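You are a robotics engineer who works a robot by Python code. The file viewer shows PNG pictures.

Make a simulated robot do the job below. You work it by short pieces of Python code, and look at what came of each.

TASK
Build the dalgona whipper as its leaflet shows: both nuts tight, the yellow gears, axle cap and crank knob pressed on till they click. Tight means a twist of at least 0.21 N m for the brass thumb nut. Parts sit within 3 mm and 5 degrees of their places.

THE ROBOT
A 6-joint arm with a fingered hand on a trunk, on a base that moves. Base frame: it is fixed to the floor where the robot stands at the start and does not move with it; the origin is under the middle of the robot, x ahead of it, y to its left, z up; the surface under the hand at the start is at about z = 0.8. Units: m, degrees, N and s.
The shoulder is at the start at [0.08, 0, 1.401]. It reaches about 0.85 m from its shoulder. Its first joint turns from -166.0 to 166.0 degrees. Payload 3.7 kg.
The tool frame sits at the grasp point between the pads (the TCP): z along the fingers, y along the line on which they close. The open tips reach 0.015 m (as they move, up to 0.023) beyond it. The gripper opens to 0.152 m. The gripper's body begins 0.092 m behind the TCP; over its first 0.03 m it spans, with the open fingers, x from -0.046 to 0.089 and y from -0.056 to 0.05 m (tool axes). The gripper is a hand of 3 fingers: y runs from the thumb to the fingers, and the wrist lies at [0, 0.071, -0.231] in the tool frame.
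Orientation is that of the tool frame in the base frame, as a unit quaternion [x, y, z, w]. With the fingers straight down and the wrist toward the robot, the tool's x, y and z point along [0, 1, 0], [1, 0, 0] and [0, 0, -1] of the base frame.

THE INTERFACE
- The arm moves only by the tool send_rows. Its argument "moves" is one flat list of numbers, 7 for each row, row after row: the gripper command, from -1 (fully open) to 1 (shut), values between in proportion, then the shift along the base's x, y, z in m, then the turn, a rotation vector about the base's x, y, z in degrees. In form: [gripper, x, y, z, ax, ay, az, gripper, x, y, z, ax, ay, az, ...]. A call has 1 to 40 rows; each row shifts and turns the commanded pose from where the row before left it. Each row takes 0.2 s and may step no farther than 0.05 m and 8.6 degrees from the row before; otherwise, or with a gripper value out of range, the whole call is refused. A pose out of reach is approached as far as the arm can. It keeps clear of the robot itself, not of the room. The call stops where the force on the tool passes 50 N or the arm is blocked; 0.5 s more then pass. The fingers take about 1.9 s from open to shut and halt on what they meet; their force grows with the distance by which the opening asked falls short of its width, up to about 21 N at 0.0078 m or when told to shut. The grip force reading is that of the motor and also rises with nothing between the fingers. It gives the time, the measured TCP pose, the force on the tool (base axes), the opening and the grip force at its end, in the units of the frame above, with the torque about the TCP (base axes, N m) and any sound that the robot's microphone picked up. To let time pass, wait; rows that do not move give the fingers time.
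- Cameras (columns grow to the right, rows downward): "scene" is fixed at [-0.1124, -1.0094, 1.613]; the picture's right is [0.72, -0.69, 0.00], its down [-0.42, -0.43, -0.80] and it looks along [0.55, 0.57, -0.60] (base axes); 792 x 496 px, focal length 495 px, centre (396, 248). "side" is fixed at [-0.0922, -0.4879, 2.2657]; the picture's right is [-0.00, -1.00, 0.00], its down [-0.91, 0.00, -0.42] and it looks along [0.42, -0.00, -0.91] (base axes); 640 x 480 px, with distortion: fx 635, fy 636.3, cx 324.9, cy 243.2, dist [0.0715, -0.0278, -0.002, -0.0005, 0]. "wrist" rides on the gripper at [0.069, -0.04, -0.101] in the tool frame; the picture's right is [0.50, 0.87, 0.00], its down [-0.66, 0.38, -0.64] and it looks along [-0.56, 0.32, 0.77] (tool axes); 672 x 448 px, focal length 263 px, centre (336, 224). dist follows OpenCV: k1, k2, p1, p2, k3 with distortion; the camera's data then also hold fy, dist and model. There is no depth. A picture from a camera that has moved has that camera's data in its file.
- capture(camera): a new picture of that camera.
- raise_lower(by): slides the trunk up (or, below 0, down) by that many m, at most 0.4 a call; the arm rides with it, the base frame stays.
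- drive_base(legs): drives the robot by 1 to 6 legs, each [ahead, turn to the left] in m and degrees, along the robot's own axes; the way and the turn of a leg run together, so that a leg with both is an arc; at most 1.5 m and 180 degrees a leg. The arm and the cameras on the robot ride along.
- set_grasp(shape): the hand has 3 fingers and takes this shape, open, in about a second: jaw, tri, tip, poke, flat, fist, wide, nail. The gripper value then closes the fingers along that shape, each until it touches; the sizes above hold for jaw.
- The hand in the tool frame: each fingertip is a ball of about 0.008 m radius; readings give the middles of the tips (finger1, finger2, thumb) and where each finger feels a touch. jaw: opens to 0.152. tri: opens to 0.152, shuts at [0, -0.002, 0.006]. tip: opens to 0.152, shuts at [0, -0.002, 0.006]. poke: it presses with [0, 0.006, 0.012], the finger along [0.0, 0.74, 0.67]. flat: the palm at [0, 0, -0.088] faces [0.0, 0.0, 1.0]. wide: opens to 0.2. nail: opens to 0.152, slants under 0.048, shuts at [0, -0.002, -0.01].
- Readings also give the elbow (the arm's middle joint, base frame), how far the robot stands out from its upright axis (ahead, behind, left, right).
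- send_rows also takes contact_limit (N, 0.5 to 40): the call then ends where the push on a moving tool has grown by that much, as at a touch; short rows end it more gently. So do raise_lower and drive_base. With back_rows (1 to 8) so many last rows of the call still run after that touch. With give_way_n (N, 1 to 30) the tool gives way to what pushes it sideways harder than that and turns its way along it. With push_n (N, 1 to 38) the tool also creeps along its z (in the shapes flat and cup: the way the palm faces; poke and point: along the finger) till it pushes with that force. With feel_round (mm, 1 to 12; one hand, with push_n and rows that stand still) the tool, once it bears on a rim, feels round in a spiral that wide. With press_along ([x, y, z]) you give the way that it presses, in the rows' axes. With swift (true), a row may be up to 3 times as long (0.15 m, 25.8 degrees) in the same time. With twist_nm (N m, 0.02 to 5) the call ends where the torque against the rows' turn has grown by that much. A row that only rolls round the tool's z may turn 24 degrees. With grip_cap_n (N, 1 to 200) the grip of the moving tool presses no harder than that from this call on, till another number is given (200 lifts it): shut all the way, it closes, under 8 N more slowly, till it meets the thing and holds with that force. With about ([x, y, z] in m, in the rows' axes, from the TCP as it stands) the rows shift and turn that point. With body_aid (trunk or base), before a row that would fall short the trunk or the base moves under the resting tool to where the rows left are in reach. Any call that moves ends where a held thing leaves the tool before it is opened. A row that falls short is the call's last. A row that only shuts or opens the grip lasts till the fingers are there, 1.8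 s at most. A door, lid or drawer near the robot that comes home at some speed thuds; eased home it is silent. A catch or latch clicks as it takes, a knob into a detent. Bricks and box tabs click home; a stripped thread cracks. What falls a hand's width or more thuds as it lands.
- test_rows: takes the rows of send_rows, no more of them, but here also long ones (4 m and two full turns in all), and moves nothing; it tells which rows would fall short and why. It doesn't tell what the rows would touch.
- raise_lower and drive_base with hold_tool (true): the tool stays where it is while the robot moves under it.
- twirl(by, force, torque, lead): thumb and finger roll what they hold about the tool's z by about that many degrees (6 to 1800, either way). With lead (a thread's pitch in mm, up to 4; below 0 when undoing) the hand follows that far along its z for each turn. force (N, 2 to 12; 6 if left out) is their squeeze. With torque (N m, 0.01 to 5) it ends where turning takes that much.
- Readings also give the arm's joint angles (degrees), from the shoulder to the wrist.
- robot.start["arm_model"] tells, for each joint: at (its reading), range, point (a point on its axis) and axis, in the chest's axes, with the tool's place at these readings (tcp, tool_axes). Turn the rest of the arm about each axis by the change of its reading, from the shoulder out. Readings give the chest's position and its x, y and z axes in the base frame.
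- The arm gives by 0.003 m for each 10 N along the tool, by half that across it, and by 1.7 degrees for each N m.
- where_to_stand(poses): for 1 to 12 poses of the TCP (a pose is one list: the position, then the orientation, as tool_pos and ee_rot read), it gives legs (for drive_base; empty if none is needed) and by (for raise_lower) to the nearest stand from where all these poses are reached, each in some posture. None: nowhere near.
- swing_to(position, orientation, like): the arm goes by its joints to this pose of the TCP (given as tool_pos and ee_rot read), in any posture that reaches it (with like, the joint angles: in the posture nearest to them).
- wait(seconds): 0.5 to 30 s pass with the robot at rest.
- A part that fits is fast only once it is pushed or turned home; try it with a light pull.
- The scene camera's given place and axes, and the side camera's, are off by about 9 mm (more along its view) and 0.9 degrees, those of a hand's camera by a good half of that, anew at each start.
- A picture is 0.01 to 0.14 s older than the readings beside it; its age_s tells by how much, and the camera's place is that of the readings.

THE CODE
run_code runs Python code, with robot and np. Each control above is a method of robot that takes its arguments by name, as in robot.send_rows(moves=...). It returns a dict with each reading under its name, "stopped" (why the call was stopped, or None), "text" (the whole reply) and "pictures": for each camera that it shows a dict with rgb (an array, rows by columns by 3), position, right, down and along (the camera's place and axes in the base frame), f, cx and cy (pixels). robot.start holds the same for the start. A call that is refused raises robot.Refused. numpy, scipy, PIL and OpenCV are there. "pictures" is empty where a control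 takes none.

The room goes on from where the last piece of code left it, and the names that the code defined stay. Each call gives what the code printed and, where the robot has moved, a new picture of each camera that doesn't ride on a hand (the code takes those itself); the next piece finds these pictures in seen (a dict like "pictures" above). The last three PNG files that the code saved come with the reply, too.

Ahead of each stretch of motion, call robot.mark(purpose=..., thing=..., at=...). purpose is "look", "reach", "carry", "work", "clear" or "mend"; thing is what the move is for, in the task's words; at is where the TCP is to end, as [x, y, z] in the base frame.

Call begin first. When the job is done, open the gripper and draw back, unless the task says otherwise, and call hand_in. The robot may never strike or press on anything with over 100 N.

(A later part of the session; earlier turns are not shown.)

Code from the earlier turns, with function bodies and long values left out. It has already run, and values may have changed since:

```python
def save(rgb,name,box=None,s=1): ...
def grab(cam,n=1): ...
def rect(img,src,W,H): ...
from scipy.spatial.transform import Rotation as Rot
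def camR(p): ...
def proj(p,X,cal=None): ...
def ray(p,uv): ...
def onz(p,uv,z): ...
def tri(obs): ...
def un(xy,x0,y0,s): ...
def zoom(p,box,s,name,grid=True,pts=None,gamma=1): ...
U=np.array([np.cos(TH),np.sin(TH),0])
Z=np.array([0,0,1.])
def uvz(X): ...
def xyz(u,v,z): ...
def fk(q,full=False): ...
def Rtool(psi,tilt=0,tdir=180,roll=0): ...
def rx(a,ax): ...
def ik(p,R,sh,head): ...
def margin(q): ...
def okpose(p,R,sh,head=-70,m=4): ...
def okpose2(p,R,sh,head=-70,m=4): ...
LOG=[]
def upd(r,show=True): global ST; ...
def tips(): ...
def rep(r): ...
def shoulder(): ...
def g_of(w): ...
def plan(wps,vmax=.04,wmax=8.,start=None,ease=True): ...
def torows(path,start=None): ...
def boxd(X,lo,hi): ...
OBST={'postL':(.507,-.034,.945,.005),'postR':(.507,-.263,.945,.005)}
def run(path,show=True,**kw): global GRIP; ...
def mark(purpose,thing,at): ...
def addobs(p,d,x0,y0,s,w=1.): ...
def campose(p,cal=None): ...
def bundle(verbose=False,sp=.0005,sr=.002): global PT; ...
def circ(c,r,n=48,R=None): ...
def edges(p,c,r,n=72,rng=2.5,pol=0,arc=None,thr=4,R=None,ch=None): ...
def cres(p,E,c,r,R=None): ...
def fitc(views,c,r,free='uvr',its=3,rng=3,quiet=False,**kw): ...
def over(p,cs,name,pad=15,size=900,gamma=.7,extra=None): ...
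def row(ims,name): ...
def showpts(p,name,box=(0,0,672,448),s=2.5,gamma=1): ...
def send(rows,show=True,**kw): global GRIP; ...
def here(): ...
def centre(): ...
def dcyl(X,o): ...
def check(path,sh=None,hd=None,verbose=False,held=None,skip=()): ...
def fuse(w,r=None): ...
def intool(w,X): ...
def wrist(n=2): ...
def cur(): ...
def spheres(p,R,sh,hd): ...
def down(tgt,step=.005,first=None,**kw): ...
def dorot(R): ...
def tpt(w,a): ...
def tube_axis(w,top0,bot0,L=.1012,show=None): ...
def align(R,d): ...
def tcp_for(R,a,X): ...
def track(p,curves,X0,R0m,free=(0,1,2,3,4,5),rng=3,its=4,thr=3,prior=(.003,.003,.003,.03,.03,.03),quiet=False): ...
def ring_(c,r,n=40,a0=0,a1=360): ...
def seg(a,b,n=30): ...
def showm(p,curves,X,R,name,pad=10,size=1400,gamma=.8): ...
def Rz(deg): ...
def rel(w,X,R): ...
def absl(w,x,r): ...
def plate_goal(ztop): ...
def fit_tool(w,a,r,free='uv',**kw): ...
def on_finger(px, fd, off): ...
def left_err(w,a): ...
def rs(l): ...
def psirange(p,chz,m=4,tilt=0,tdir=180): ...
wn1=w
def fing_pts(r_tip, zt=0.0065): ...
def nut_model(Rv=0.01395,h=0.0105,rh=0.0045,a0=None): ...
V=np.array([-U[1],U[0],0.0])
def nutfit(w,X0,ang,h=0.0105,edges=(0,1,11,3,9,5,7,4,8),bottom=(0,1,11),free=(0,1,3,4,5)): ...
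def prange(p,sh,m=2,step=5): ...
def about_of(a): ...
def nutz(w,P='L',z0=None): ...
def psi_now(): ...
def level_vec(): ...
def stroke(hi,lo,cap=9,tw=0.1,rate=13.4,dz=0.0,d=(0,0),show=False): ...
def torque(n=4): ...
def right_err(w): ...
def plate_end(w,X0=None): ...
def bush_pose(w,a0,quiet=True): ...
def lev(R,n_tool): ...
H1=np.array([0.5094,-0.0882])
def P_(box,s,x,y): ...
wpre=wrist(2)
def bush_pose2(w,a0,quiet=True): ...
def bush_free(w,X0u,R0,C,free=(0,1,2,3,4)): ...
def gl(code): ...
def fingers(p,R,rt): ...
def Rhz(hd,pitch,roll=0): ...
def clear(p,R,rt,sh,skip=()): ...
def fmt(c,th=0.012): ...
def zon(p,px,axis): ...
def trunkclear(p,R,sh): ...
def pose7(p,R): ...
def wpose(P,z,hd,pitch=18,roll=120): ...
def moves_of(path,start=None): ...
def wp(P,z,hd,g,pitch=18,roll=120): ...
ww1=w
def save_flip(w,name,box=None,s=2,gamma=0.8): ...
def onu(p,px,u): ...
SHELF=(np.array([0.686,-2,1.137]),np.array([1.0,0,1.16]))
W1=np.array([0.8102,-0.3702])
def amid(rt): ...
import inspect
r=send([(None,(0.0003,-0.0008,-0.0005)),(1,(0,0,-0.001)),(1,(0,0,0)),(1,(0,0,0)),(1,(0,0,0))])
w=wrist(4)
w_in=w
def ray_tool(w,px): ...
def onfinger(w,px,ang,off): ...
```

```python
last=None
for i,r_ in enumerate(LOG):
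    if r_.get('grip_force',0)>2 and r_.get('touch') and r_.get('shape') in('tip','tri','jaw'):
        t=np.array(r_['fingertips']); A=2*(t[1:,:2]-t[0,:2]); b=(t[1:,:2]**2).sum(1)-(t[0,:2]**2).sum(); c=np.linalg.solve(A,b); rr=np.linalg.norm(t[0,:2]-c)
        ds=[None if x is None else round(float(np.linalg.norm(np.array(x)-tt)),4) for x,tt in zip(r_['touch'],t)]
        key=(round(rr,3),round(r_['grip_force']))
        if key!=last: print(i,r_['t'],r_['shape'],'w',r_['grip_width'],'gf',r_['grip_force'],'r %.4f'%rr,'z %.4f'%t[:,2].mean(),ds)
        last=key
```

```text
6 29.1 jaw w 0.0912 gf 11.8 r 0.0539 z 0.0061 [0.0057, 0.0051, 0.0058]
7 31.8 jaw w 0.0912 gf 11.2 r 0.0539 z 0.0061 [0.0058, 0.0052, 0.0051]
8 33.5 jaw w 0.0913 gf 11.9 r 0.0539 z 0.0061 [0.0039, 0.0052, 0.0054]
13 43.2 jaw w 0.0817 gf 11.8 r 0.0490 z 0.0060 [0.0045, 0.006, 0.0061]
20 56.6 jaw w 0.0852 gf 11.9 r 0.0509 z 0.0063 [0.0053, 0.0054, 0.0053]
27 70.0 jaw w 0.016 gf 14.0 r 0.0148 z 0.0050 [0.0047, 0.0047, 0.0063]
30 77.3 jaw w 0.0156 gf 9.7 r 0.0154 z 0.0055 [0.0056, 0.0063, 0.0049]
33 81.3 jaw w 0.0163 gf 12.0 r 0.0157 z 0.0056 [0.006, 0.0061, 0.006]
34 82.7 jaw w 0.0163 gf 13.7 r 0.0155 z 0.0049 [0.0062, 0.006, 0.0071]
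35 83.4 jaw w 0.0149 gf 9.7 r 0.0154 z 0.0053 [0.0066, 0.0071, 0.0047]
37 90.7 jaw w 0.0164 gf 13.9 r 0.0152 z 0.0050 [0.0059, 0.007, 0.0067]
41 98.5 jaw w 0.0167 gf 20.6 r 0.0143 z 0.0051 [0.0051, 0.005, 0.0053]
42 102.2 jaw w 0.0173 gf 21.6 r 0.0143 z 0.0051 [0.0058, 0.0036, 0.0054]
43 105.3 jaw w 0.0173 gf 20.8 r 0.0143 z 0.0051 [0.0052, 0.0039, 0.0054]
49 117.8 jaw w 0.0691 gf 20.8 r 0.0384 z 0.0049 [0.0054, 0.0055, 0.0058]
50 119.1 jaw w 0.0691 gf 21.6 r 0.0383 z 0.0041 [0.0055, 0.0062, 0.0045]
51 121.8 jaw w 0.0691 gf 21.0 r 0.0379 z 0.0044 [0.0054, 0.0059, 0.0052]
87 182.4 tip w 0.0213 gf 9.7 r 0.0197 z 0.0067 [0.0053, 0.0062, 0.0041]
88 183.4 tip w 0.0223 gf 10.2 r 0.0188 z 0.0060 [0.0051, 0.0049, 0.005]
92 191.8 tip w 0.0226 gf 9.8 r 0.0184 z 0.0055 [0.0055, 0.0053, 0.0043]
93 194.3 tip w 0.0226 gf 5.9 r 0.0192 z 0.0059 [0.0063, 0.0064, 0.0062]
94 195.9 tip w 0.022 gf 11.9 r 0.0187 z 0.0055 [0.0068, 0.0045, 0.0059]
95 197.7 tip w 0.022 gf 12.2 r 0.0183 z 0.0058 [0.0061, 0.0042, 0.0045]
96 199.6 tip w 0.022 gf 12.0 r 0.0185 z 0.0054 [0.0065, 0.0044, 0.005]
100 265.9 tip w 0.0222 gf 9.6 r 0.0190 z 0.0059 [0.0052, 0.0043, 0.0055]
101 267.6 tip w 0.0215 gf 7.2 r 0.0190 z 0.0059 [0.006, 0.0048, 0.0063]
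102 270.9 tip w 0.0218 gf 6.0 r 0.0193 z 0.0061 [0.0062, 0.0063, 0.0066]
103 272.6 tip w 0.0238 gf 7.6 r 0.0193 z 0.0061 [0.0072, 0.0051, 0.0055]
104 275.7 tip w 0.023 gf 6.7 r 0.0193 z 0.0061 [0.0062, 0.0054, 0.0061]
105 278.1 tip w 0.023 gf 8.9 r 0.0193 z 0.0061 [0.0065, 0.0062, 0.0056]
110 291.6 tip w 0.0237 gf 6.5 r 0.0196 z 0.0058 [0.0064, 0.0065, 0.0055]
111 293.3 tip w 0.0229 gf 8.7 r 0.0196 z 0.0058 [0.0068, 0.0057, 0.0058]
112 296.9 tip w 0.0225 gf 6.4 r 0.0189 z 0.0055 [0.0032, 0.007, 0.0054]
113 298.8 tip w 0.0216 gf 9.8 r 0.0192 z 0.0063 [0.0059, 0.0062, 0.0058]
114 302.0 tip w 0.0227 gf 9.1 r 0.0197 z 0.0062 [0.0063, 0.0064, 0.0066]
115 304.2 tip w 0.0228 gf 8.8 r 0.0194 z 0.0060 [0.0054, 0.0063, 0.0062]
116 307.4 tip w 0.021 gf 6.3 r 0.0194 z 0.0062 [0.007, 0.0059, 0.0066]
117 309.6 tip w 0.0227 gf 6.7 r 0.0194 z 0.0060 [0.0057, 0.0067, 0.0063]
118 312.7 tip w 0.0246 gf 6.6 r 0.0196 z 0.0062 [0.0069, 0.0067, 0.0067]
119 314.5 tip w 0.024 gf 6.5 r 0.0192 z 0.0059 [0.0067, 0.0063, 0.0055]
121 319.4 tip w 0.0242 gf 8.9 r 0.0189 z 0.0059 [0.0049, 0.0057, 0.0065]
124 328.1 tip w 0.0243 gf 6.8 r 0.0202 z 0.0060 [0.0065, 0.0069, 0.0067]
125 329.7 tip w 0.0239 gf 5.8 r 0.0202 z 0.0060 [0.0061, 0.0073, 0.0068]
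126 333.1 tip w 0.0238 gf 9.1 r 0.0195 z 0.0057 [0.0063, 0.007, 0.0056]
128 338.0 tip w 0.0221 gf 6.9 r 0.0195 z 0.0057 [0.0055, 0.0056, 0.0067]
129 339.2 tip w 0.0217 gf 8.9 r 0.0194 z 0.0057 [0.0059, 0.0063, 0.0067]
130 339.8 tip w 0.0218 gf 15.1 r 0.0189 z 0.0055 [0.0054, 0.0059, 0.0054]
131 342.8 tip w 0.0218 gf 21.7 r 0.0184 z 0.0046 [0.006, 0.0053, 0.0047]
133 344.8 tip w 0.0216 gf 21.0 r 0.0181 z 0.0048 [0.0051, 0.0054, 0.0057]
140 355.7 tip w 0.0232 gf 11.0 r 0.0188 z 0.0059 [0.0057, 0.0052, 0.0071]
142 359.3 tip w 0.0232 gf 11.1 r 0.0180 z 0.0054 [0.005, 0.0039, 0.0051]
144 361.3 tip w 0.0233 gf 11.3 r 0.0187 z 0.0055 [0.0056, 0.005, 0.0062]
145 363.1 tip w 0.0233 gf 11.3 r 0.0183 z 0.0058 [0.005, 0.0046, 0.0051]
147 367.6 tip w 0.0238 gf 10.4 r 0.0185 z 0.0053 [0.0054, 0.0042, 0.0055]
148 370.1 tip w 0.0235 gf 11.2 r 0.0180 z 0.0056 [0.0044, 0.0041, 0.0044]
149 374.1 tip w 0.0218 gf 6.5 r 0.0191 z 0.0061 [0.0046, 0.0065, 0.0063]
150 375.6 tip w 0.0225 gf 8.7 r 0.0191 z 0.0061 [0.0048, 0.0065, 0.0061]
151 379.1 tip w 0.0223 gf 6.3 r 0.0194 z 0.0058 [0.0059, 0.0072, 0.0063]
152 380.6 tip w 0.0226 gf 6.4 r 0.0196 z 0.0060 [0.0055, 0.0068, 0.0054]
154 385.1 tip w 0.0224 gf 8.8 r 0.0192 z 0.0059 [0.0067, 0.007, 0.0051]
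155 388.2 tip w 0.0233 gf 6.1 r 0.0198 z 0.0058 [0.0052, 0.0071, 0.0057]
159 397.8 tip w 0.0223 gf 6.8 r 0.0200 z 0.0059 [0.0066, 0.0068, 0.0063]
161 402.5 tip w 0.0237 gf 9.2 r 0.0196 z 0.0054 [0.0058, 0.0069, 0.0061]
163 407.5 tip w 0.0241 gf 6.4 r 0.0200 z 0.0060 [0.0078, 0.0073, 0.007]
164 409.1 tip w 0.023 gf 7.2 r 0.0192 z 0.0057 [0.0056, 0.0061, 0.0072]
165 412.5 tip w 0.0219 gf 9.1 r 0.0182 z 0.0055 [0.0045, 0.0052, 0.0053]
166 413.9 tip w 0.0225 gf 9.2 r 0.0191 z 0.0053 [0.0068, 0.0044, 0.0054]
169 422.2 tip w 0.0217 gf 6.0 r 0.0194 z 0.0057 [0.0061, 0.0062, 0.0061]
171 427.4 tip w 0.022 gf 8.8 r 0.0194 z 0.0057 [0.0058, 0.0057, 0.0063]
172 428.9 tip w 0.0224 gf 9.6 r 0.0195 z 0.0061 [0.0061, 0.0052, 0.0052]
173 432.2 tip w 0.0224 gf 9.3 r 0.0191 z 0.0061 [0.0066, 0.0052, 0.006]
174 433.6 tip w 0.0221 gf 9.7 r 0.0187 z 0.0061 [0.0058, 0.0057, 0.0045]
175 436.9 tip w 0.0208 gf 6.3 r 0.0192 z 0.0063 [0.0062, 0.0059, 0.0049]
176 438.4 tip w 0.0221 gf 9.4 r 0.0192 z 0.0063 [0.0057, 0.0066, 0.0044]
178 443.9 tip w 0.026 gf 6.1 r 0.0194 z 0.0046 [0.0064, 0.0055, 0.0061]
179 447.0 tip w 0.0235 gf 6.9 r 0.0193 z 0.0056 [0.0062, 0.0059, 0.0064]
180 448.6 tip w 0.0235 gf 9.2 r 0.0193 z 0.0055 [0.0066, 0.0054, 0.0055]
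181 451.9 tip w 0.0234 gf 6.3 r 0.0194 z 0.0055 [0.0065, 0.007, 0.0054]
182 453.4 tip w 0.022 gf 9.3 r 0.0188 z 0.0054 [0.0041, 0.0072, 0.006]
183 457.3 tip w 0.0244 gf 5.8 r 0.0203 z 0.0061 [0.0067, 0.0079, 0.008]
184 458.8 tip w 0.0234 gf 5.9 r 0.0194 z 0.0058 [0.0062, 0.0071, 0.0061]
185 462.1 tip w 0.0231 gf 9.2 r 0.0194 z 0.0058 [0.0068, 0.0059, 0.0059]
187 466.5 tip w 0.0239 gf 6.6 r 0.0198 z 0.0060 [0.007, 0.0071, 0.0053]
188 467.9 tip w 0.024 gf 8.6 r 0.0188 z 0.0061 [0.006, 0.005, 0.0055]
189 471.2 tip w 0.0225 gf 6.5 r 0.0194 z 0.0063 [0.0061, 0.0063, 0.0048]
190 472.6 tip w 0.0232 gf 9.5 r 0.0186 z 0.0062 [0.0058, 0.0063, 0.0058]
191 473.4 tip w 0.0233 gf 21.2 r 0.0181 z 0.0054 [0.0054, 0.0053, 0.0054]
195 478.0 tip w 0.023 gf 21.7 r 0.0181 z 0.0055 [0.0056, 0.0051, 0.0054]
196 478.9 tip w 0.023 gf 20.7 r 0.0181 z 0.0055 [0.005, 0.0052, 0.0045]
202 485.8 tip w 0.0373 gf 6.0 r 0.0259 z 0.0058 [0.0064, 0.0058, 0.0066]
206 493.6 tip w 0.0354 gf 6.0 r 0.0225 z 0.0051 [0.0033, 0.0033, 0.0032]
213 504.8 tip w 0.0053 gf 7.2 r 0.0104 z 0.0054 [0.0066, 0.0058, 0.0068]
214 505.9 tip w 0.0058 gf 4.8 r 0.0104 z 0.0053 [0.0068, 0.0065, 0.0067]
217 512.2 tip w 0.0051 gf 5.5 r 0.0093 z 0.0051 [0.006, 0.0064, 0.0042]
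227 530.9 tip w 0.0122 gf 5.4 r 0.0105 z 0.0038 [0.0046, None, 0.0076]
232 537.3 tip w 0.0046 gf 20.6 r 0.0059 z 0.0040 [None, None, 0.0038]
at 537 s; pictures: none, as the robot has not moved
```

```python
for i in list(range(129,137))+list(range(189,199))+[6,7,8,9,49,50,51,52]:
    r_=LOG[i]; R_=Rot.from_quat(r_['ee_rot']).as_matrix(); y=R_[:,1]
    print(i,r_['t'],'psi %.1f'%np.degrees(np.arctan2(y@V,y@U)),'T',r_['ft_torque'],'F',r_['contact_force'],'gf',r_['grip_force'],r_.get('stopped'),r_['fingertips'],r_.get('touch'))
print(LOG[227]['text']); print(LOG[228]['text']); print(LOG[232]['text'])
```

```text
torque grew by the amount asked; the commanded pose is now the measured one [[0.015, 0.0099, 0.004], [-0.0175, 0.0099, 0.0056], [0.0004, -0.017, 0.0043]] [[0.0098, 0.007, 0.0047], [-0.0131, 0.007, 0.0052], [-0.0006, -0.0124, 0.0044]]
132 343.9 psi 153.8 T [0.0, -0.02, 0.26] F [-1.3, -2.2, 0.3] gf 21.5 None [[0.015, 0.0099, 0.004], [-0.0175, 0.0099, 0.0056], [0.0004, -0.017, 0.0043]] [[0.0096, 0.0075, 0.005], [-0.0132, 0.0076, 0.006], [-0.0009, -0.0117, 0.0048]]
133 344.8 psi 152.0 T [0.04, -0.04, 0.3] F [1.2, -2.6, -0.2] gf 21.0 None [[0.0149, 0.0078, 0.0045], [-0.0175, 0.0099, 0.0056], [0.0004, -0.017, 0.0043]] [[0.0099, 0.0071, 0.004], [-0.0127, 0.0075, 0.0062], [-0.0015, -0.0116, 0.0047]]
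134 345.4 psi 152.0 T [-0.01, -0.01, 0.32] F [0.9, -2.5, 0.8] gf 20.8 None [[0.0149, 0.0078, 0.0045], [-0.0175, 0.0099, 0.0056], [0.0004, -0.017, 0.0043]] [[0.01, 0.0059, 0.0049], [-0.0128, 0.0073, 0.0057], [-0.001, -0.0115, 0.0044]]
135 347.3 psi 151.5 T [-0.05, 0.02, -0.01] F [-0.2, 0.6, 0.4] gf 0.1 None [[0.0239, 0.0137, 0.0059], [-0.0242, 0.0136, 0.0072], [-0.0001, -0.0286, 0.0056]] None
136 348.1 psi 151.4 T [0.01, 0.0, -0.01] F [-0.2, -0.5, 0.6] gf 0.1 None [[0.0239, 0.0137, 0.0059], [-0.0242, 0.0136, 0.0072], [-0.0001, -0.0286, 0.0056]] None
189 471.2 psi 167.0 T [0.01, -0.03, 0.02] F [0.4, -0.1, -0.2] gf 6.5 None [[0.0171, 0.0102, 0.0065], [-0.0171, 0.0103, 0.0065], [-0.0001, -0.0182, 0.0059]] [[0.0128, 0.0059, 0.006], [-0.0139, 0.0049, 0.006], [0.0002, -0.0134, 0.0061]]
190 472.6 psi 120.8 T [0.02, 0.02, 0.0] F [1.0, -1.8, 0.4] gf 9.5 stopped in row 4: the torque grew by the amount asked; the commanded pose is now the measured one [[0.0171, 0.0102, 0.0065], [-0.0153, 0.0094, 0.0059], [0.0002, -0.018, 0.0061]] [[0.0123, 0.007, 0.0064], [-0.0093, 0.0075, 0.0051], [0.0029, -0.0129, 0.0065]]
191 473.4 psi 121.2 T [-0.01, 0.05, 0.04] F [2.6, -2.5, -0.2] gf 21.2 None [[0.0171, 0.0102, 0.0065], [-0.0147, 0.0091, 0.0044], [0.0004, -0.017, 0.0054]] [[0.0128, 0.0071, 0.0053], [-0.0097, 0.0075, 0.0049], [0.0011, -0.0117, 0.005]]
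192 475.5 psi 106.8 T [-0.02, 0.04, 0.24] F [0.3, -4.3, 0.3] gf 21.0 None [[0.0171, 0.0102, 0.0065], [-0.0147, 0.0091, 0.0044], [0.0004, -0.017, 0.0054]] [[0.0131, 0.0084, 0.006], [-0.0101, 0.0066, 0.0055], [0.002, -0.013, 0.0054]]
193 476.4 psi 103.7 T [0.0, 0.0, 0.28] F [1.2, -3.8, 0.5] gf 20.9 None [[0.0171, 0.0102, 0.0065], [-0.0147, 0.0091, 0.0044], [0.001, -0.0176, 0.0048]] [[0.0134, 0.008, 0.0059], [-0.0098, 0.0064, 0.0053], [0.0025, -0.0134, 0.0047]]
194 477.3 psi 102.5 T [0.02, 0.04, 0.3] F [1.7, -2.0, -0.3] gf 21.3 None [[0.0171, 0.0102, 0.0065], [-0.0147, 0.0091, 0.0044], [-0.0005, -0.0171, 0.0055]] [[0.0131, 0.0075, 0.006], [-0.0101, 0.0068, 0.0046], [0.0018, -0.0133, 0.005]]
195 478.0 psi 102.5 T [0.0, 0.04, 0.25] F [1.8, -3.3, -0.4] gf 21.7 None [[0.0171, 0.0102, 0.0065], [-0.0147, 0.0091, 0.0044], [-0.0005, -0.0171, 0.0055]] [[0.0123, 0.0074, 0.0058], [-0.0101, 0.007, 0.0044], [0.0019, -0.0123, 0.0051]]
196 478.9 psi 100.4 T [0.01, 0.03, 0.28] F [1.7, -3.9, -0.2] gf 20.7 None [[0.0171, 0.0102, 0.0065], [-0.0147, 0.0091, 0.0044], [-0.0005, -0.0171, 0.0055]] [[0.0125, 0.0083, 0.0063], [-0.01, 0.007, 0.0042], [0.0019, -0.0133, 0.0049]]
197 479.6 psi 100.3 T [0.02, 0.01, 0.3] F [0.7, -1.9, -0.1] gf 20.7 None [[0.0171, 0.0102, 0.0065], [-0.0147, 0.0091, 0.0044], [-0.0005, -0.0171, 0.0055]] [[0.0127, 0.0081, 0.0055], [-0.0098, 0.0069, 0.0047], [0.0029, -0.0133, 0.0054]]
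198 480.9 psi 100.1 T [0.0, -0.02, 0.01] F [0.1, -0.8, 0.3] gf 0.1 None [[0.0249, 0.0134, 0.0057], [-0.0238, 0.014, 0.0056], [-0.0004, -0.0277, 0.006]] None
6 29.1 psi 164.8 T [0.02, 0.03, 0.01] F [0.4, 0.8, 0.7] gf 11.8 None [[0.0469, 0.0269, 0.0063], [-0.0467, 0.0267, 0.0061], [0.0, -0.0539, 0.0058]] [[0.0414, 0.0256, 0.0069], [-0.042, 0.0248, 0.0063], [-0.0001, -0.0481, 0.0058]]
7 31.8 psi -172.6 T [-0.03, 0.03, 0.01] F [0.0, 0.1, -1.4] gf 11.2 None [[0.0469, 0.0269, 0.0063], [-0.0467, 0.0267, 0.0061], [0.0, -0.0539, 0.0058]] [[0.0417, 0.0244, 0.0056], [-0.0419, 0.0247, 0.0067], [-0.0004, -0.0488, 0.0053]]
8 33.5 psi -172.6 T [0.06, 0.02, -0.04] F [1.4, 0.4, 0.6] gf 11.9 stopped in row 5: the force on the tool changed by as much as was asked; the commanded pose now lies on the row's line, as far along as the tool got [[0.0469, 0.0269, 0.0063], [-0.0467, 0.0267, 0.0061], [0.0, -0.0539, 0.0058]] [[0.0432, 0.0256, 0.0064], [-0.042, 0.0245, 0.006], [0.0004, -0.0485, 0.0064]]
9 34.9 psi -172.6 T [0.0, 0.02, 0.02] F [0.3, -0.3, -0.6] gf 0.1 None [[0.0564, 0.0325, 0.0061], [-0.0547, 0.0317, 0.0055], [-0.0002, -0.0637, 0.0071]] None
49 117.8 psi 178.3 T [-0.01, -0.08, 0.01] F [-0.8, 0.0, -0.3] gf 20.8 None [[0.0266, 0.0145, 0.0043], [-0.0267, 0.0151, 0.0037], [-0.0002, -0.0512, 0.0067]] [[0.0258, 0.0092, 0.0047], [-0.0271, 0.0096, 0.004], [-0.0002, -0.0454, 0.0065]]
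50 119.1 psi 178.5 T [0.03, 0.05, -0.02] F [-1.2, 0.0, -3.2] gf 21.6 None [[0.0244, 0.0143, 0.0042], [-0.0261, 0.0153, 0.0024], [0.0, -0.0523, 0.0057]] [[0.0249, 0.0088, 0.0039], [-0.0263, 0.0093, 0.0041], [0.0001, -0.0479, 0.0065]]
51 121.8 psi 179.1 T [-0.02, 0.04, -0.03] F [1.0, 0.5, -2.5] gf 21.0 None [[0.0244, 0.0143, 0.0042], [-0.0245, 0.0147, 0.0034], [0.0, -0.0523, 0.0057]] [[0.025, 0.0089, 0.0039], [-0.0255, 0.0089, 0.0032], [0.0003, -0.0471, 0.0059]]
52 125.1 psi 179.5 T [0.03, 0.06, -0.01] F [0.1, 0.3, -2.5] gf 21.4 stopped in row 14: the force on the tool changed by as much as was asked; the commanded pose now lies on the row's line, as far along as the tool got [[0.0244, 0.0143, 0.0042], [-0.0245, 0.0147, 0.0034], [0.0, -0.0523, 0.0057]] [[0.0251, 0.0091, 0.0039], [-0.0252, 0.009, 0.0032], [-0.0007, -0.0468, 0.006]]
t: 530.9
tool_pos: [0.626, -0.6291, 0.9379]
ee_rot: [0.325, 0.741, 0.064, 0.584]
contact_force: [-1.2, 0.7, 0.1]
mean force: [-0.97, 0.73, 0.35]
ft_torque: [0.0, 0.01, 0.0]
grip_width: 0.0122
grip_force: 5.4
shape: tip
fingertips: [[0.0095, 0.0049, 0.0041], [-0.0072, 0.0042, 0.0028], [0.0007, -0.0122, 0.0046]]
touch: [[0.0095, 0.0003, 0.0043], -, [0.0024, -0.0055, 0.0078]]
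joint angles: [-41.6, 15.3, 0.0, 64.7, -46.0, -35.9, -21.3]
elbow: [0.2261, -0.3869, 1.1217]
joints allow a turn about the tool's z of: [160.0, -70.0]
trunk travel left (down, up): [-0.803, 0.037]
robot x, y, heading: [0.0888, -0.2521, -70.9]
stands out: [0.558, 0.268, 0.399, 0.304]
chest position: [0.0889, -0.252, 1.4421]
chest axes: [[0.3342, -0.9425, 0.0002], [0.9425, 0.3342, 0.0], [-0.0001, 0.0002, 1.0]]
t: 532.3
tool_pos: [0.6256, -0.6301, 0.95]
ee_rot: [0.325, 0.741, 0.064, 0.584]
contact_force: [0.2, -0.3, 0.7]
ft_torque: [0.0, 0.0, -0.01]
grip_width: 0.0
grip_force: 4.5
shape: tip
fingertips: [[0.0079, 0.0044, 0.0065], [-0.0079, 0.0045, 0.006], [0.0002, -0.0083, 0.0079]]
joint angles: [-41.6, 14.6, 0.0, 68.5, -43.2, -38.1, -24.9]
elbow: [0.2212, -0.3864, 1.1224]
joints allow a turn about the tool's z of: [190.0, -70.0]
trunk travel left (down, up): [-0.803, 0.037]
robot x, y, heading: [0.0888, -0.2521, -70.9]
stands out: [0.557, 0.268, 0.401, 0.304]
chest position: [0.0891, -0.2523, 1.442]
chest axes: [[0.3342, -0.9425, 0.0], [0.9425, 0.3342, 0.0], [0.0, 0.0, 1.0]]
stopped in row 3: the held thing left the tool; the commanded pose is now the measured one
t: 537.3
tool_pos: [0.6315, -0.6316, 0.9373]
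ee_rot: [0.324, 0.739, 0.064, 0.587]
contact_force: [4.4, 0.0, 4.1]
mean force: [1.74, 0.03, 4.55]
ft_torque: [0.03, -0.03, -0.01]
grip_width: 0.0046
grip_force: 20.6
shape: tip
fingertips: [[0.0061, 0.0027, 0.005], [-0.0021, 0.0009, 0.0031], [0.0, -0.0073, 0.0039]]
touch: [-, -, [0.0018, -0.0047, 0.0018]]
joint angles: [-41.8, 16.4, 0.0, 62.7, -47.3, -35.1, -19.5]
elbow: [0.234, -0.3925, 1.1251]
joints allow a turn about the tool's z of: [160.0, -70.0]
trunk travel left (down, up): [-0.803, 0.037]
robot x, y, heading: [0.0889, -0.2521, -70.9]
stands out: [0.56, 0.268, 0.403, 0.304]
chest position: [0.09, -0.252, 1.4421]
chest axes: [[0.3343, -0.9425, -0.0004], [0.9425, 0.3343, -0.0006], [0.0007, -0.0002, 1.0]]
at 537 s; pictures: none, as the robot has not moved
```

```python
sh,hd0=shoulder(); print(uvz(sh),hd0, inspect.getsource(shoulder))
for th in (18,22,25,28,30,33):
    s=''
    for (du,z) in ((0,0.925),(0,0.98),(0,1.0),(0,1.01),(0,1.02),(0,1.03),(-0.02,1.03),(-0.04,1.03)):
        p,R=wpose((0.8105+du,W1[1]),z,3,th)
        c=clear(p,R,0.011,sh)
        s+=' | '+('none' if c is None else '%.3f'%c[1]['shelf'])
    print(th,s)
save_flip(wpre,'a.png',None,2); save_flip(ww1,'b.png',None,2); save_flip(wn1,'c.png',None,2)
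```

```text
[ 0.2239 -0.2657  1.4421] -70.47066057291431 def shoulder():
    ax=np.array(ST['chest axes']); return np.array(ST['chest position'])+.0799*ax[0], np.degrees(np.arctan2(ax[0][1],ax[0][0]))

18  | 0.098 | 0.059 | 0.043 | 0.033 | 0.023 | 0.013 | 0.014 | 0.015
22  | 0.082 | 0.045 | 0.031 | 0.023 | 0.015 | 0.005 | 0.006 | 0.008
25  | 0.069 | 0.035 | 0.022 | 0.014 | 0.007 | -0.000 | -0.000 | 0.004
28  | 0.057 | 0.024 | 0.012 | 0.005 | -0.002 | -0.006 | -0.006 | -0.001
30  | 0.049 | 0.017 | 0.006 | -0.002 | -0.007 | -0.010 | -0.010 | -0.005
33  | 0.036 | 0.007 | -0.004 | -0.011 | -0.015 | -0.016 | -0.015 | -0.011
at 537 s; pictures: a.png, b.png, c.png
```

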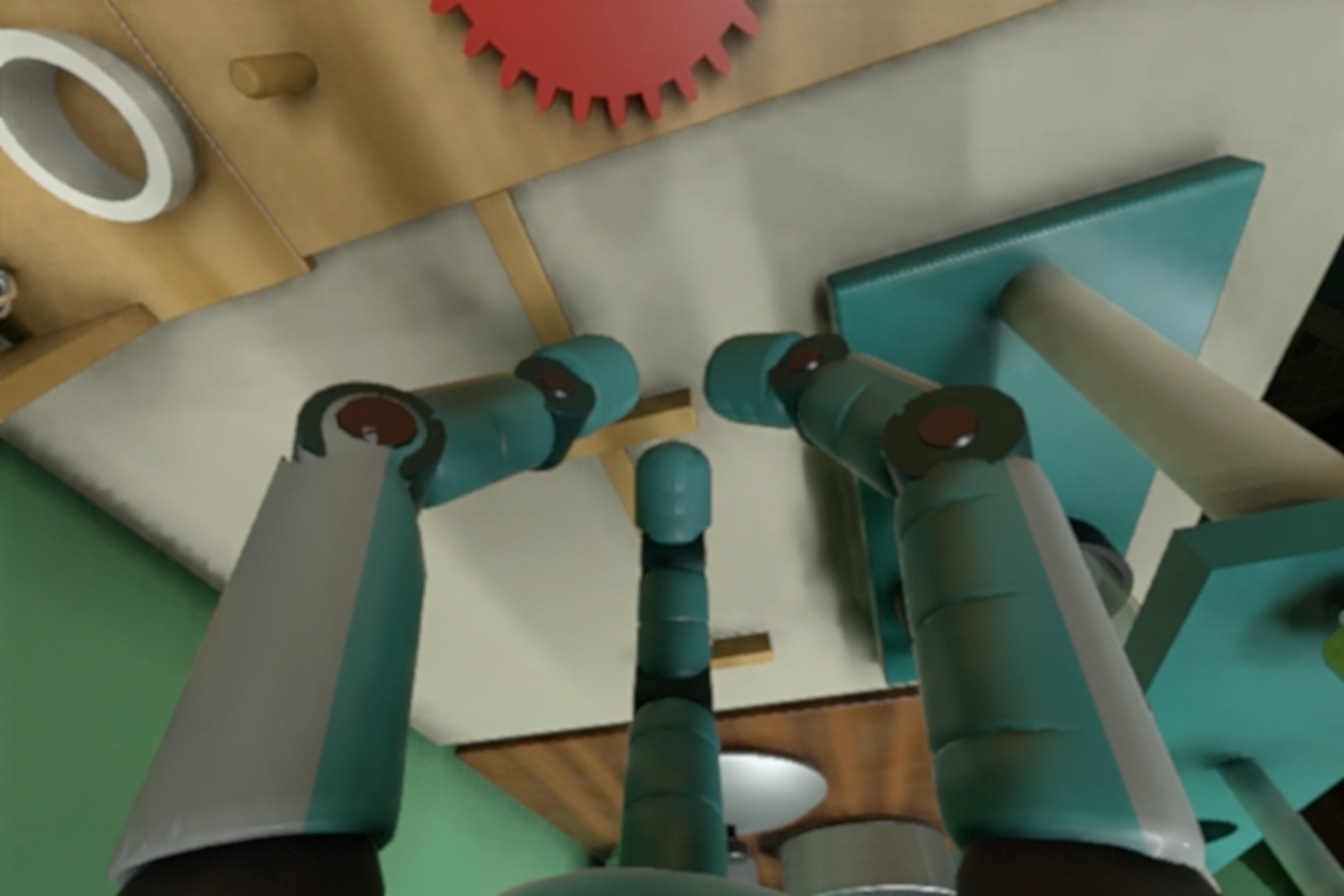

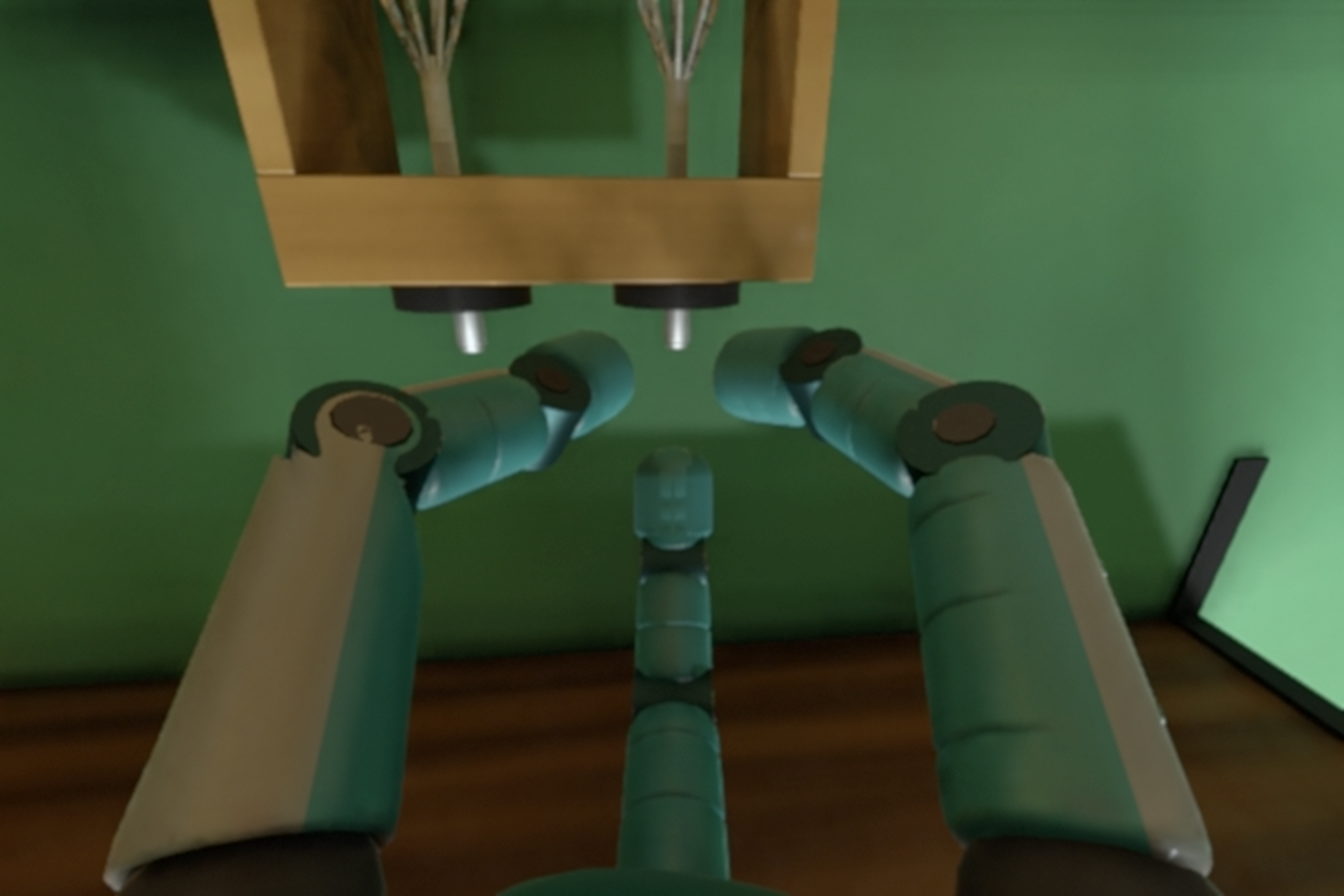

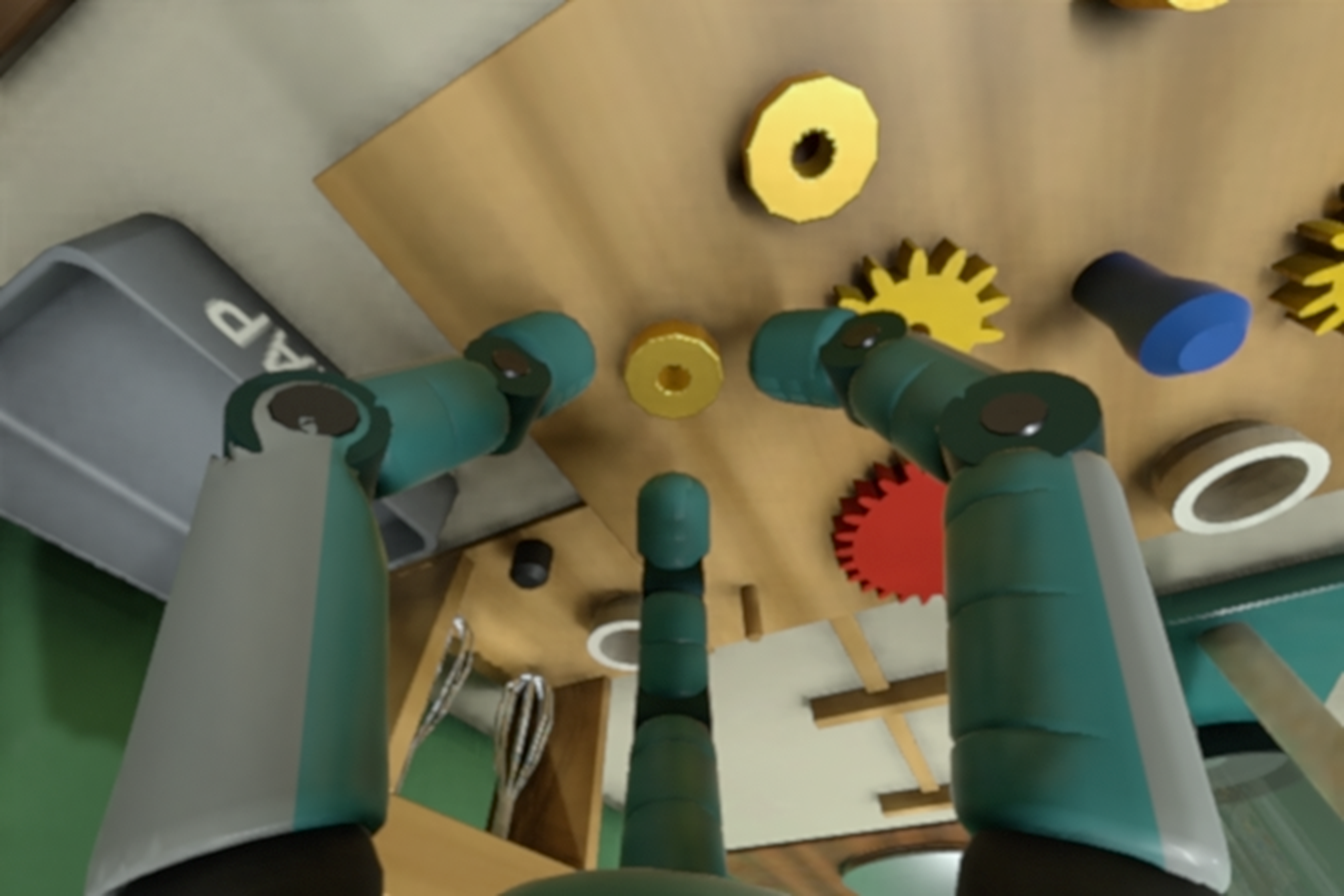

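```python
TH=27
def tiltpose(P,z,hd,th0,phi,zp):
    """hand rigid with whisk; whisk tilted by phi (top toward robot) about the axis point at height zp"""
    p,R=wpose(P,z,hd,th0); ax=np.cross(np.cos(np.radians(hd))*U+np.sin(np.radians(hd))*V,Z)   # nose-up axis
    Q=Rot.from_rotvec(ax*np.radians(phi)).as_matrix(); c=xyz(P[0],P[1],zp)
    return c+Q@(p-c),Q@R
P=(0.8105,-0.3702)
seq=[wpose(P,0.9257,3,TH),wpose(P,0.985,3,TH),tiltpose(P,1.005,3,TH,4,0.905),tiltpose(P,1.02,3,TH,8,0.912),tiltpose(P,1.031,3,TH,10,0.917),
     wpose((0.75,-0.362),1.033,5,TH-10),wpose((0.66,-0.33),1.045,10,TH-6),wpose((0.57,-0.2),1.062,20,TH),wpose(H1,1.06,24,TH),wpose(H1,0.948,24,TH)]
for p,R in seq:
    c=clear(p,R,0.011,sh); print(uvz(p),np.degrees(np.arcsin(-R[2,2])).round(1),None if c is None else (np.round(c[0],0),'shelf %.3f'%c[1]['shelf']))
path=plan([(tuple(uvz(p)),R,None) for p,R in seq],vmax=.04)
print(len(path)); print(robot.test_rows(moves=moves_of(path))['text'])
```

```text
[ 0.8077 -0.3703  0.9333] 27.0 (array([-42.,  18.,   0.,  67., -38., -47., -34.]), 'shelf 0.061')
[ 0.8077 -0.3703  0.9926] 27.0 (array([-42.,  17.,   0.,  82., -32., -58., -44.]), 'shelf 0.025')
[ 0.8002 -0.3707  1.0122] 23.0 (array([-42.,  14.,   0.,  87., -31., -57., -43.]), 'shelf 0.029')
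[ 0.7916 -0.3712  1.0261] 19.0 (array([-41.,  11.,   0.,  91., -31., -54., -42.]), 'shelf 0.023')
[ 0.7866 -0.3715  1.0363] 17.0 (array([-41.,  10.,   0.,  94., -31., -53., -42.]), 'shelf 0.017')
[ 0.7459 -0.3624  1.04  ] 17.0 (array([-40.,   3.,   0., 103., -27., -54., -46.]), 'shelf 0.021')
[ 0.6564 -0.3306  1.0523] 21.0 (array([-40., -11.,   0., 123., -21., -61., -57.]), 'shelf 0.044')
[ 0.5673 -0.201   1.0696] 27.0 (array([-72., -21.,   0., 140., -35., -81., -45.]), 'shelf 0.114')
[ 0.5068 -0.0894  1.0676] 27.0 (array([-111.,  -17.,    0.,  137.,  -52., -104.,  -23.]), 'shelf 0.172')
[ 0.5068 -0.0894  0.9556] 27.0 (array([-111.,  -20.,    0.,  114.,  -50.,  -87.,   -3.]), 'shelf 0.214')
19
every row is in reach
fingertips at the last pose, as now bent (base frame): [[0.443, -0.254, 0.949], [0.444, -0.26, 0.955], [0.442, -0.266, 0.949]]
at 537 s; pictures: scene, side
```

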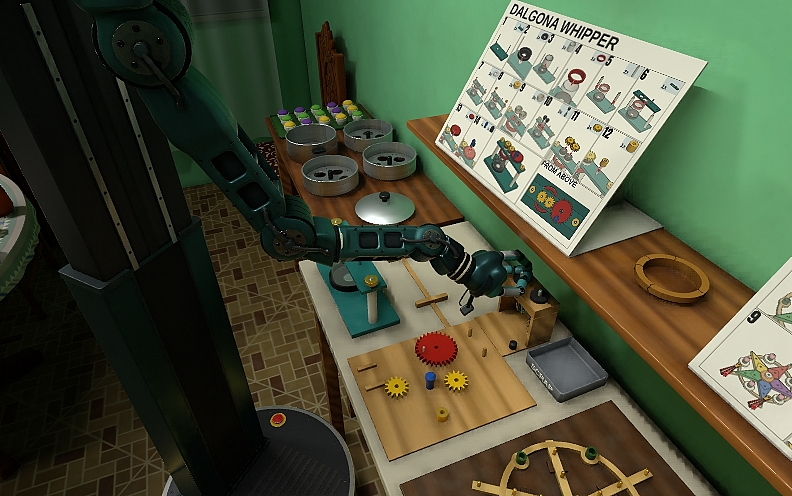

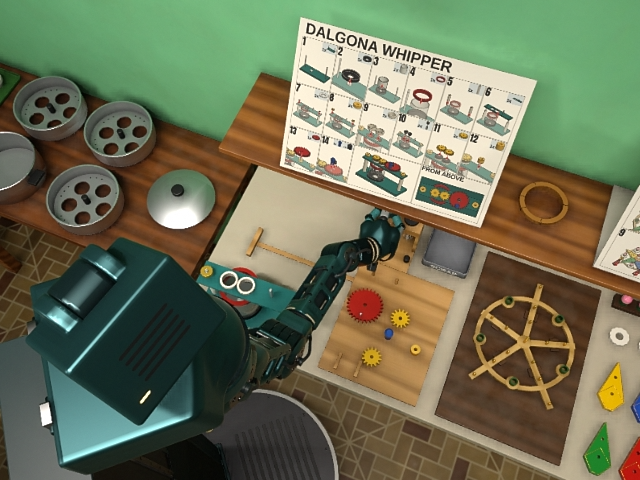

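```python
mark('mend','whisk',uvz(wpose(P,0.9305,3,TH)[0]))
r=send([(g_of(0.015),(0,0,0.002)),(g_of(0.015),(0,0,0.001))],grip_cap_n=6)
if r['stopped']: print('STOP',r['stopped'])
path=plan([wp(P,0.9308,3,g_of(0.015),TH)],vmax=.01,wmax=4.)
r=run(path)
w=wrist(6); print(here(),[uvz(t) for t in tips()])
save_flip(w,'a.png',(230,130,440,290),5)
```

```text
t 538.2 stop None | uvz [ 0.812  -0.3694  0.9396] psi 83.1 zaxis [ 0.95   0.052 -0.308] F [2.1 0.6 1.4] T [ 0.027 -0.043 -0.02 ] w 0.0134 gf 0.1 q [-41.8, 16.1, 0.0, 63.6, -46.7, -35.7, -20.4] ch 1.442
    fingertips: [[0.009, 0.0048, 0.005], [-0.0054, 0.0034, 0.0024], [-0.0007, -0.0118, 0.0041]]
    touch: [[0.0116, 0.0012, 0.0029], -, [0.005, -0.0127, 0.0043]]
    joints allow a turn about the tool's z of: [160.0, -70.0]
t 539.5 stop None | uvz [ 0.8045 -0.3711  0.936 ] psi 78.4 zaxis [ 0.891  0.049 -0.452] F [0.8 1.1 0.8] T [ 0.016 -0.015  0.03 ] w 0.0142 gf 0.1 q [-42.0, 17.2, 0.0, 68.5, -37.2, -47.1, -34.9] ch 1.442
    fingertips: [[0.0098, 0.0051, 0.004], [-0.0064, 0.0037, 0.0026], [-0.0007, -0.0118, 0.0041]]
    touch: [[0.0114, 0.0017, 0.0097], -, [0.0012, -0.0062, 0.0055]]
    joints allow a turn about the tool's z of: [250.0, -80.0]
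[ 0.8046 -0.371   0.9357] [array([ 0.805 , -0.3617,  0.9286]), array([ 0.8103, -0.3707,  0.9411]), array([ 0.8065, -0.3815,  0.9291])]
at 540 s; pictures: scene, side, a.png
```

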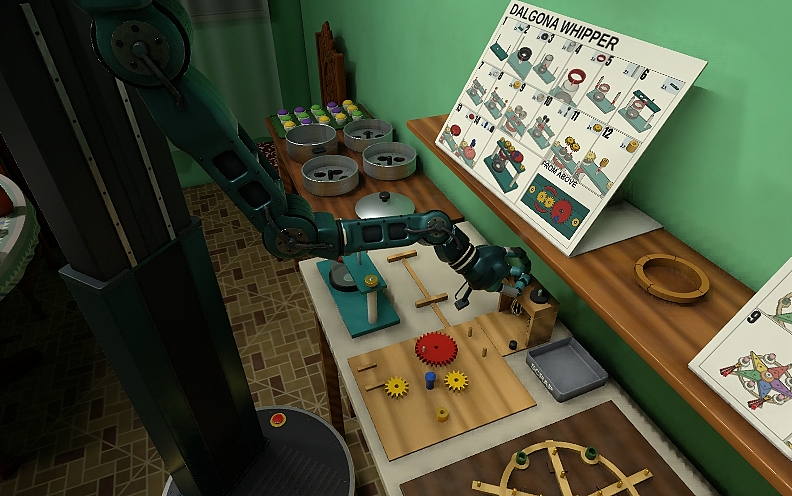

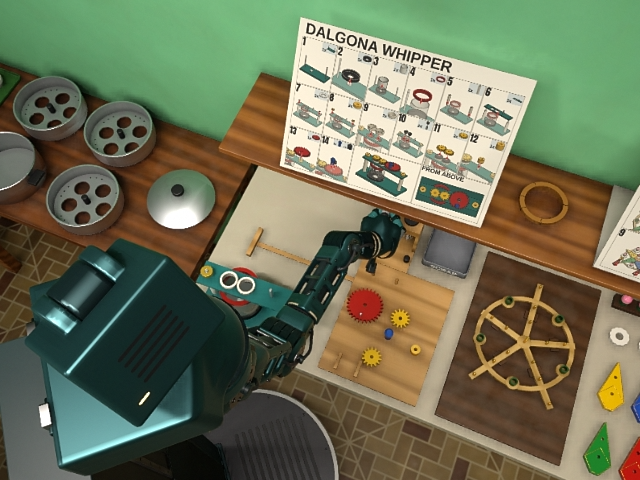

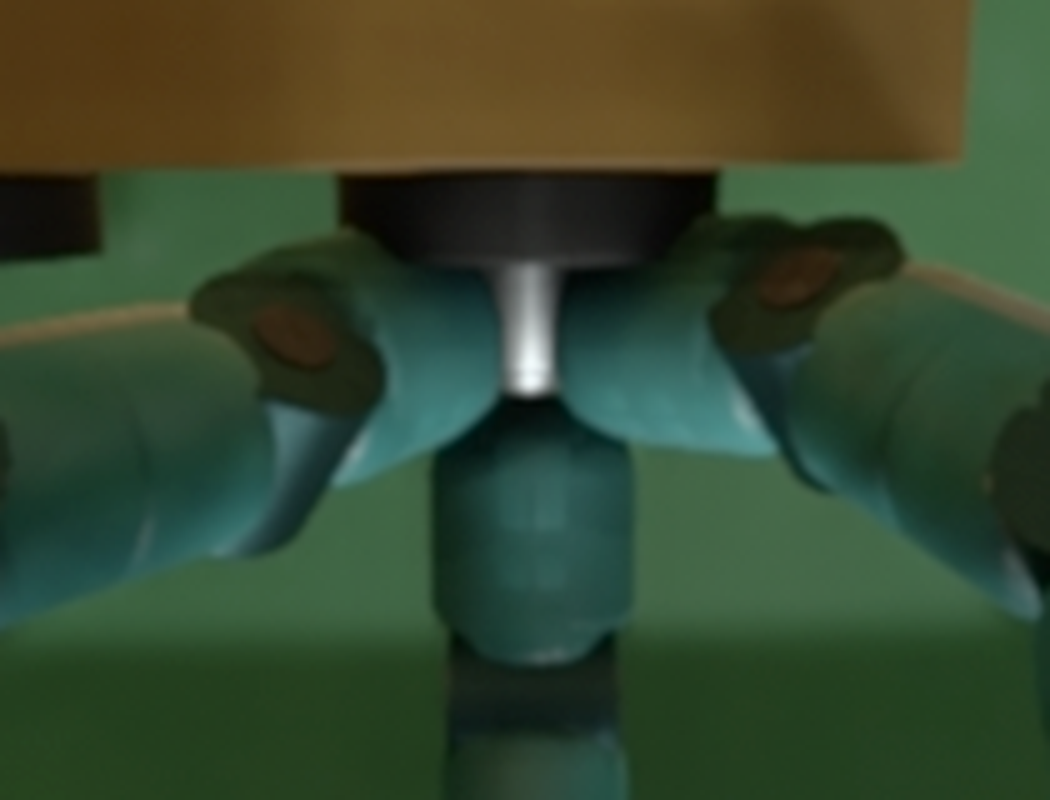

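```python
mark('mend','whisk',(0.8085,-0.3705,0.939))
r=send([(g_of(0.022),(0,0,0.003)),(g_of(0.022),(0.002,0.0003,0)),(g_of(0.022),(0.0017,0.0003,0))])
w=wrist(6); print(here(),[uvz(t) for t in tips()])
save_flip(w,'a.png',(230,130,440,290),5)
```

```text
t 540.5 stop None | uvz [ 0.8079 -0.3707  0.9389] psi 78.5 zaxis [ 0.892  0.048 -0.45 ] F [ 0.1 -0.1  1.2] T [ 0.013 -0.006  0.   ] w 0.0222 gf 0.1 q [-42.3, 17.7, 0.0, 68.5, -37.1, -47.6, -35.0] ch 1.442
    fingertips: [[0.0171, 0.0107, 0.0061], [-0.0162, 0.009, 0.0061], [0.0001, -0.0194, 0.0061]]
    touch: [-, -, [0.0051, -0.0204, 0.0155]]
    joints allow a turn about the tool's z of: [250.0, -80.0]
[ 0.8083 -0.3708  0.9383] [array([ 0.8086, -0.353 ,  0.9272]), array([ 0.8221, -0.3704,  0.9522]), array([ 0.8102, -0.3875,  0.9268])]
at 541 s; pictures: scene, side, a.png
```

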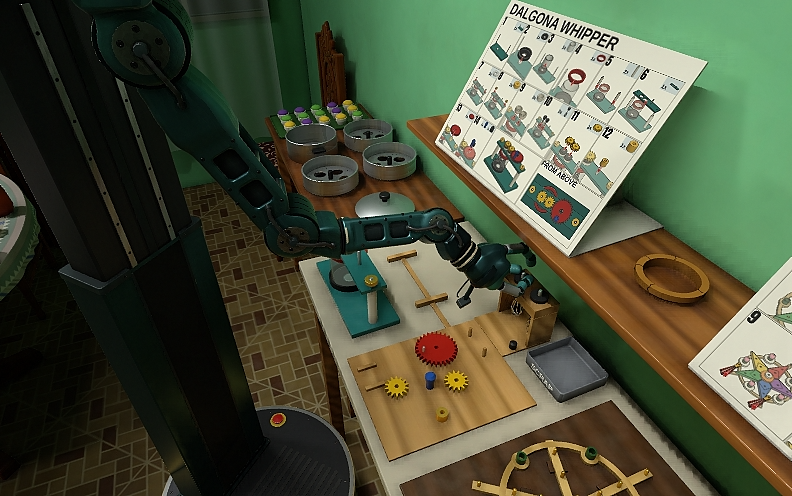

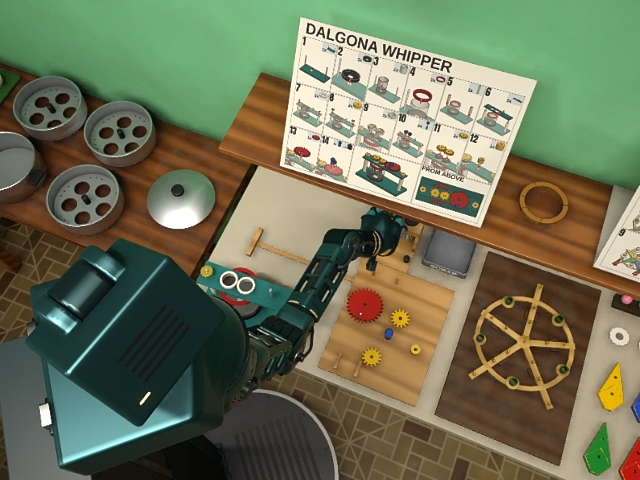

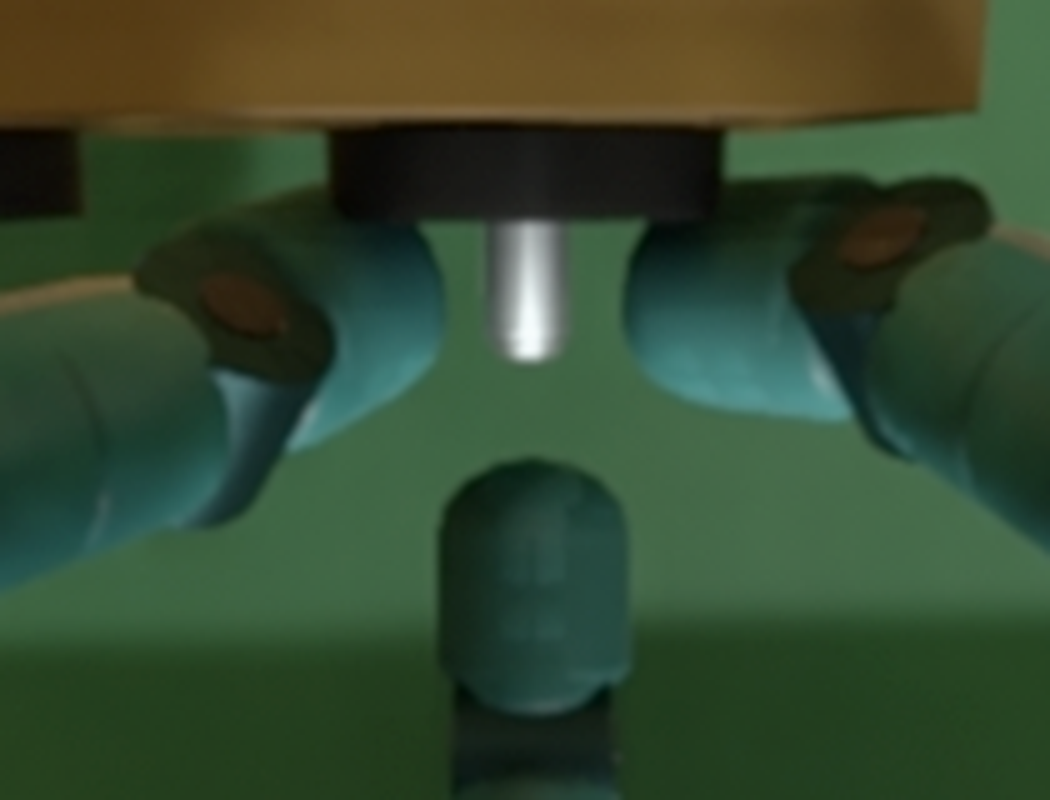

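```python
def edge_x(w,y0,y1,x0,x1,ch=1):
    g=w['rgb'][y0:y1,x0:x1,ch].astype(float); g=((g/255)**2.2).mean(0)
    lo,hi=g[:2].mean(),g[-2:].mean(); t=(g-lo)/(hi-lo)
    return x0-0.5+ (1-t).sum()
def disc_fit(w,y0,y1,xl,xr,r=0.0185):
    el=edge_x(w,y0,y1,xl-4,xl+5); er=edge_x(w,y0,y1,xr-4,xr+5); y=(y0+y1-1)/2
    cam=uvz(np.array(w['position'])); A=[];b=[]
    for e,s in ((el,1),(er,-1)):
        d=np.array(w['right'])*(e-w['cx'])/w['f']+np.array(w['down'])*(y-w['cy'])/w['f']+np.array(w['along']); d=np.array([d@U,d@V]); d/=np.linalg.norm(d)
        n=np.array([-d[1],d[0]]); A.append(n); b.append(n@cam[:2]+s*r)
    return np.linalg.solve(A,b).round(4),round(el,2),round(er,2),cam
print(disc_fit(w,158,163,295,375))
print(disc_fit(ww1,144,150,307,369), disc_fit(ww1,145,150,197,265))
wg=w
```

```text
(array([ 0.8087, -0.3714]), np.float64(294.32), np.float64(374.99), array([ 0.6834, -0.3774,  0.9123]))
(array([ 0.81  , -0.3705]), np.float64(306.07), np.float64(369.62), array([ 0.6504, -0.3802,  0.8997])) (array([ 0.8086, -0.4309]), np.float64(195.53), np.float64(265.6), array([ 0.6504, -0.3802,  0.8997]))
at 541 s; pictures: none, as the robot has not moved
```

```python
mark('reach','whisk',(0.807,-0.3715,0.9355))
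r=send([(g_of(0.0145),(-0.0012,-0.0007,-0.001)),(g_of(0.0145),(0,0,-0.0018)),(None,(0,0,0)),(None,(0,0,0))])
w=wrist(6); print(here(),[uvz(t) for t in tips()])
save_flip(w,'a.png',(230,130,440,290),5)
```

```text
t 541.8 stop None | uvz [ 0.8084 -0.3712  0.9394] psi 78.3 zaxis [ 0.891  0.044 -0.453] F [-0.1 -0.4  4.9] T [-0.004  0.009 -0.01 ] w 0.0221 gf 0.1 q [-42.2, 17.8, 0.0, 68.1, -37.5, -47.4, -34.9] ch 1.442
    mean force: [0.06, 0.21, 2.68]
    fingertips: [[0.016, 0.0088, 0.0053], [-0.0162, 0.009, 0.0061], [-0.0002, -0.0181, 0.0061]]
    touch: [[0.0235, 0.0084, 0.0118], -, [0.0056, -0.0203, 0.0145]]
    joints allow a turn about the tool's z of: [250.0, -80.0]
[ 0.8085 -0.3709  0.9388] [array([ 0.8082, -0.3553,  0.9279]), array([ 0.8223, -0.3705,  0.9525]), array([ 0.8108, -0.3866,  0.9281])]
at 542 s; pictures: scene, side, a.png
```

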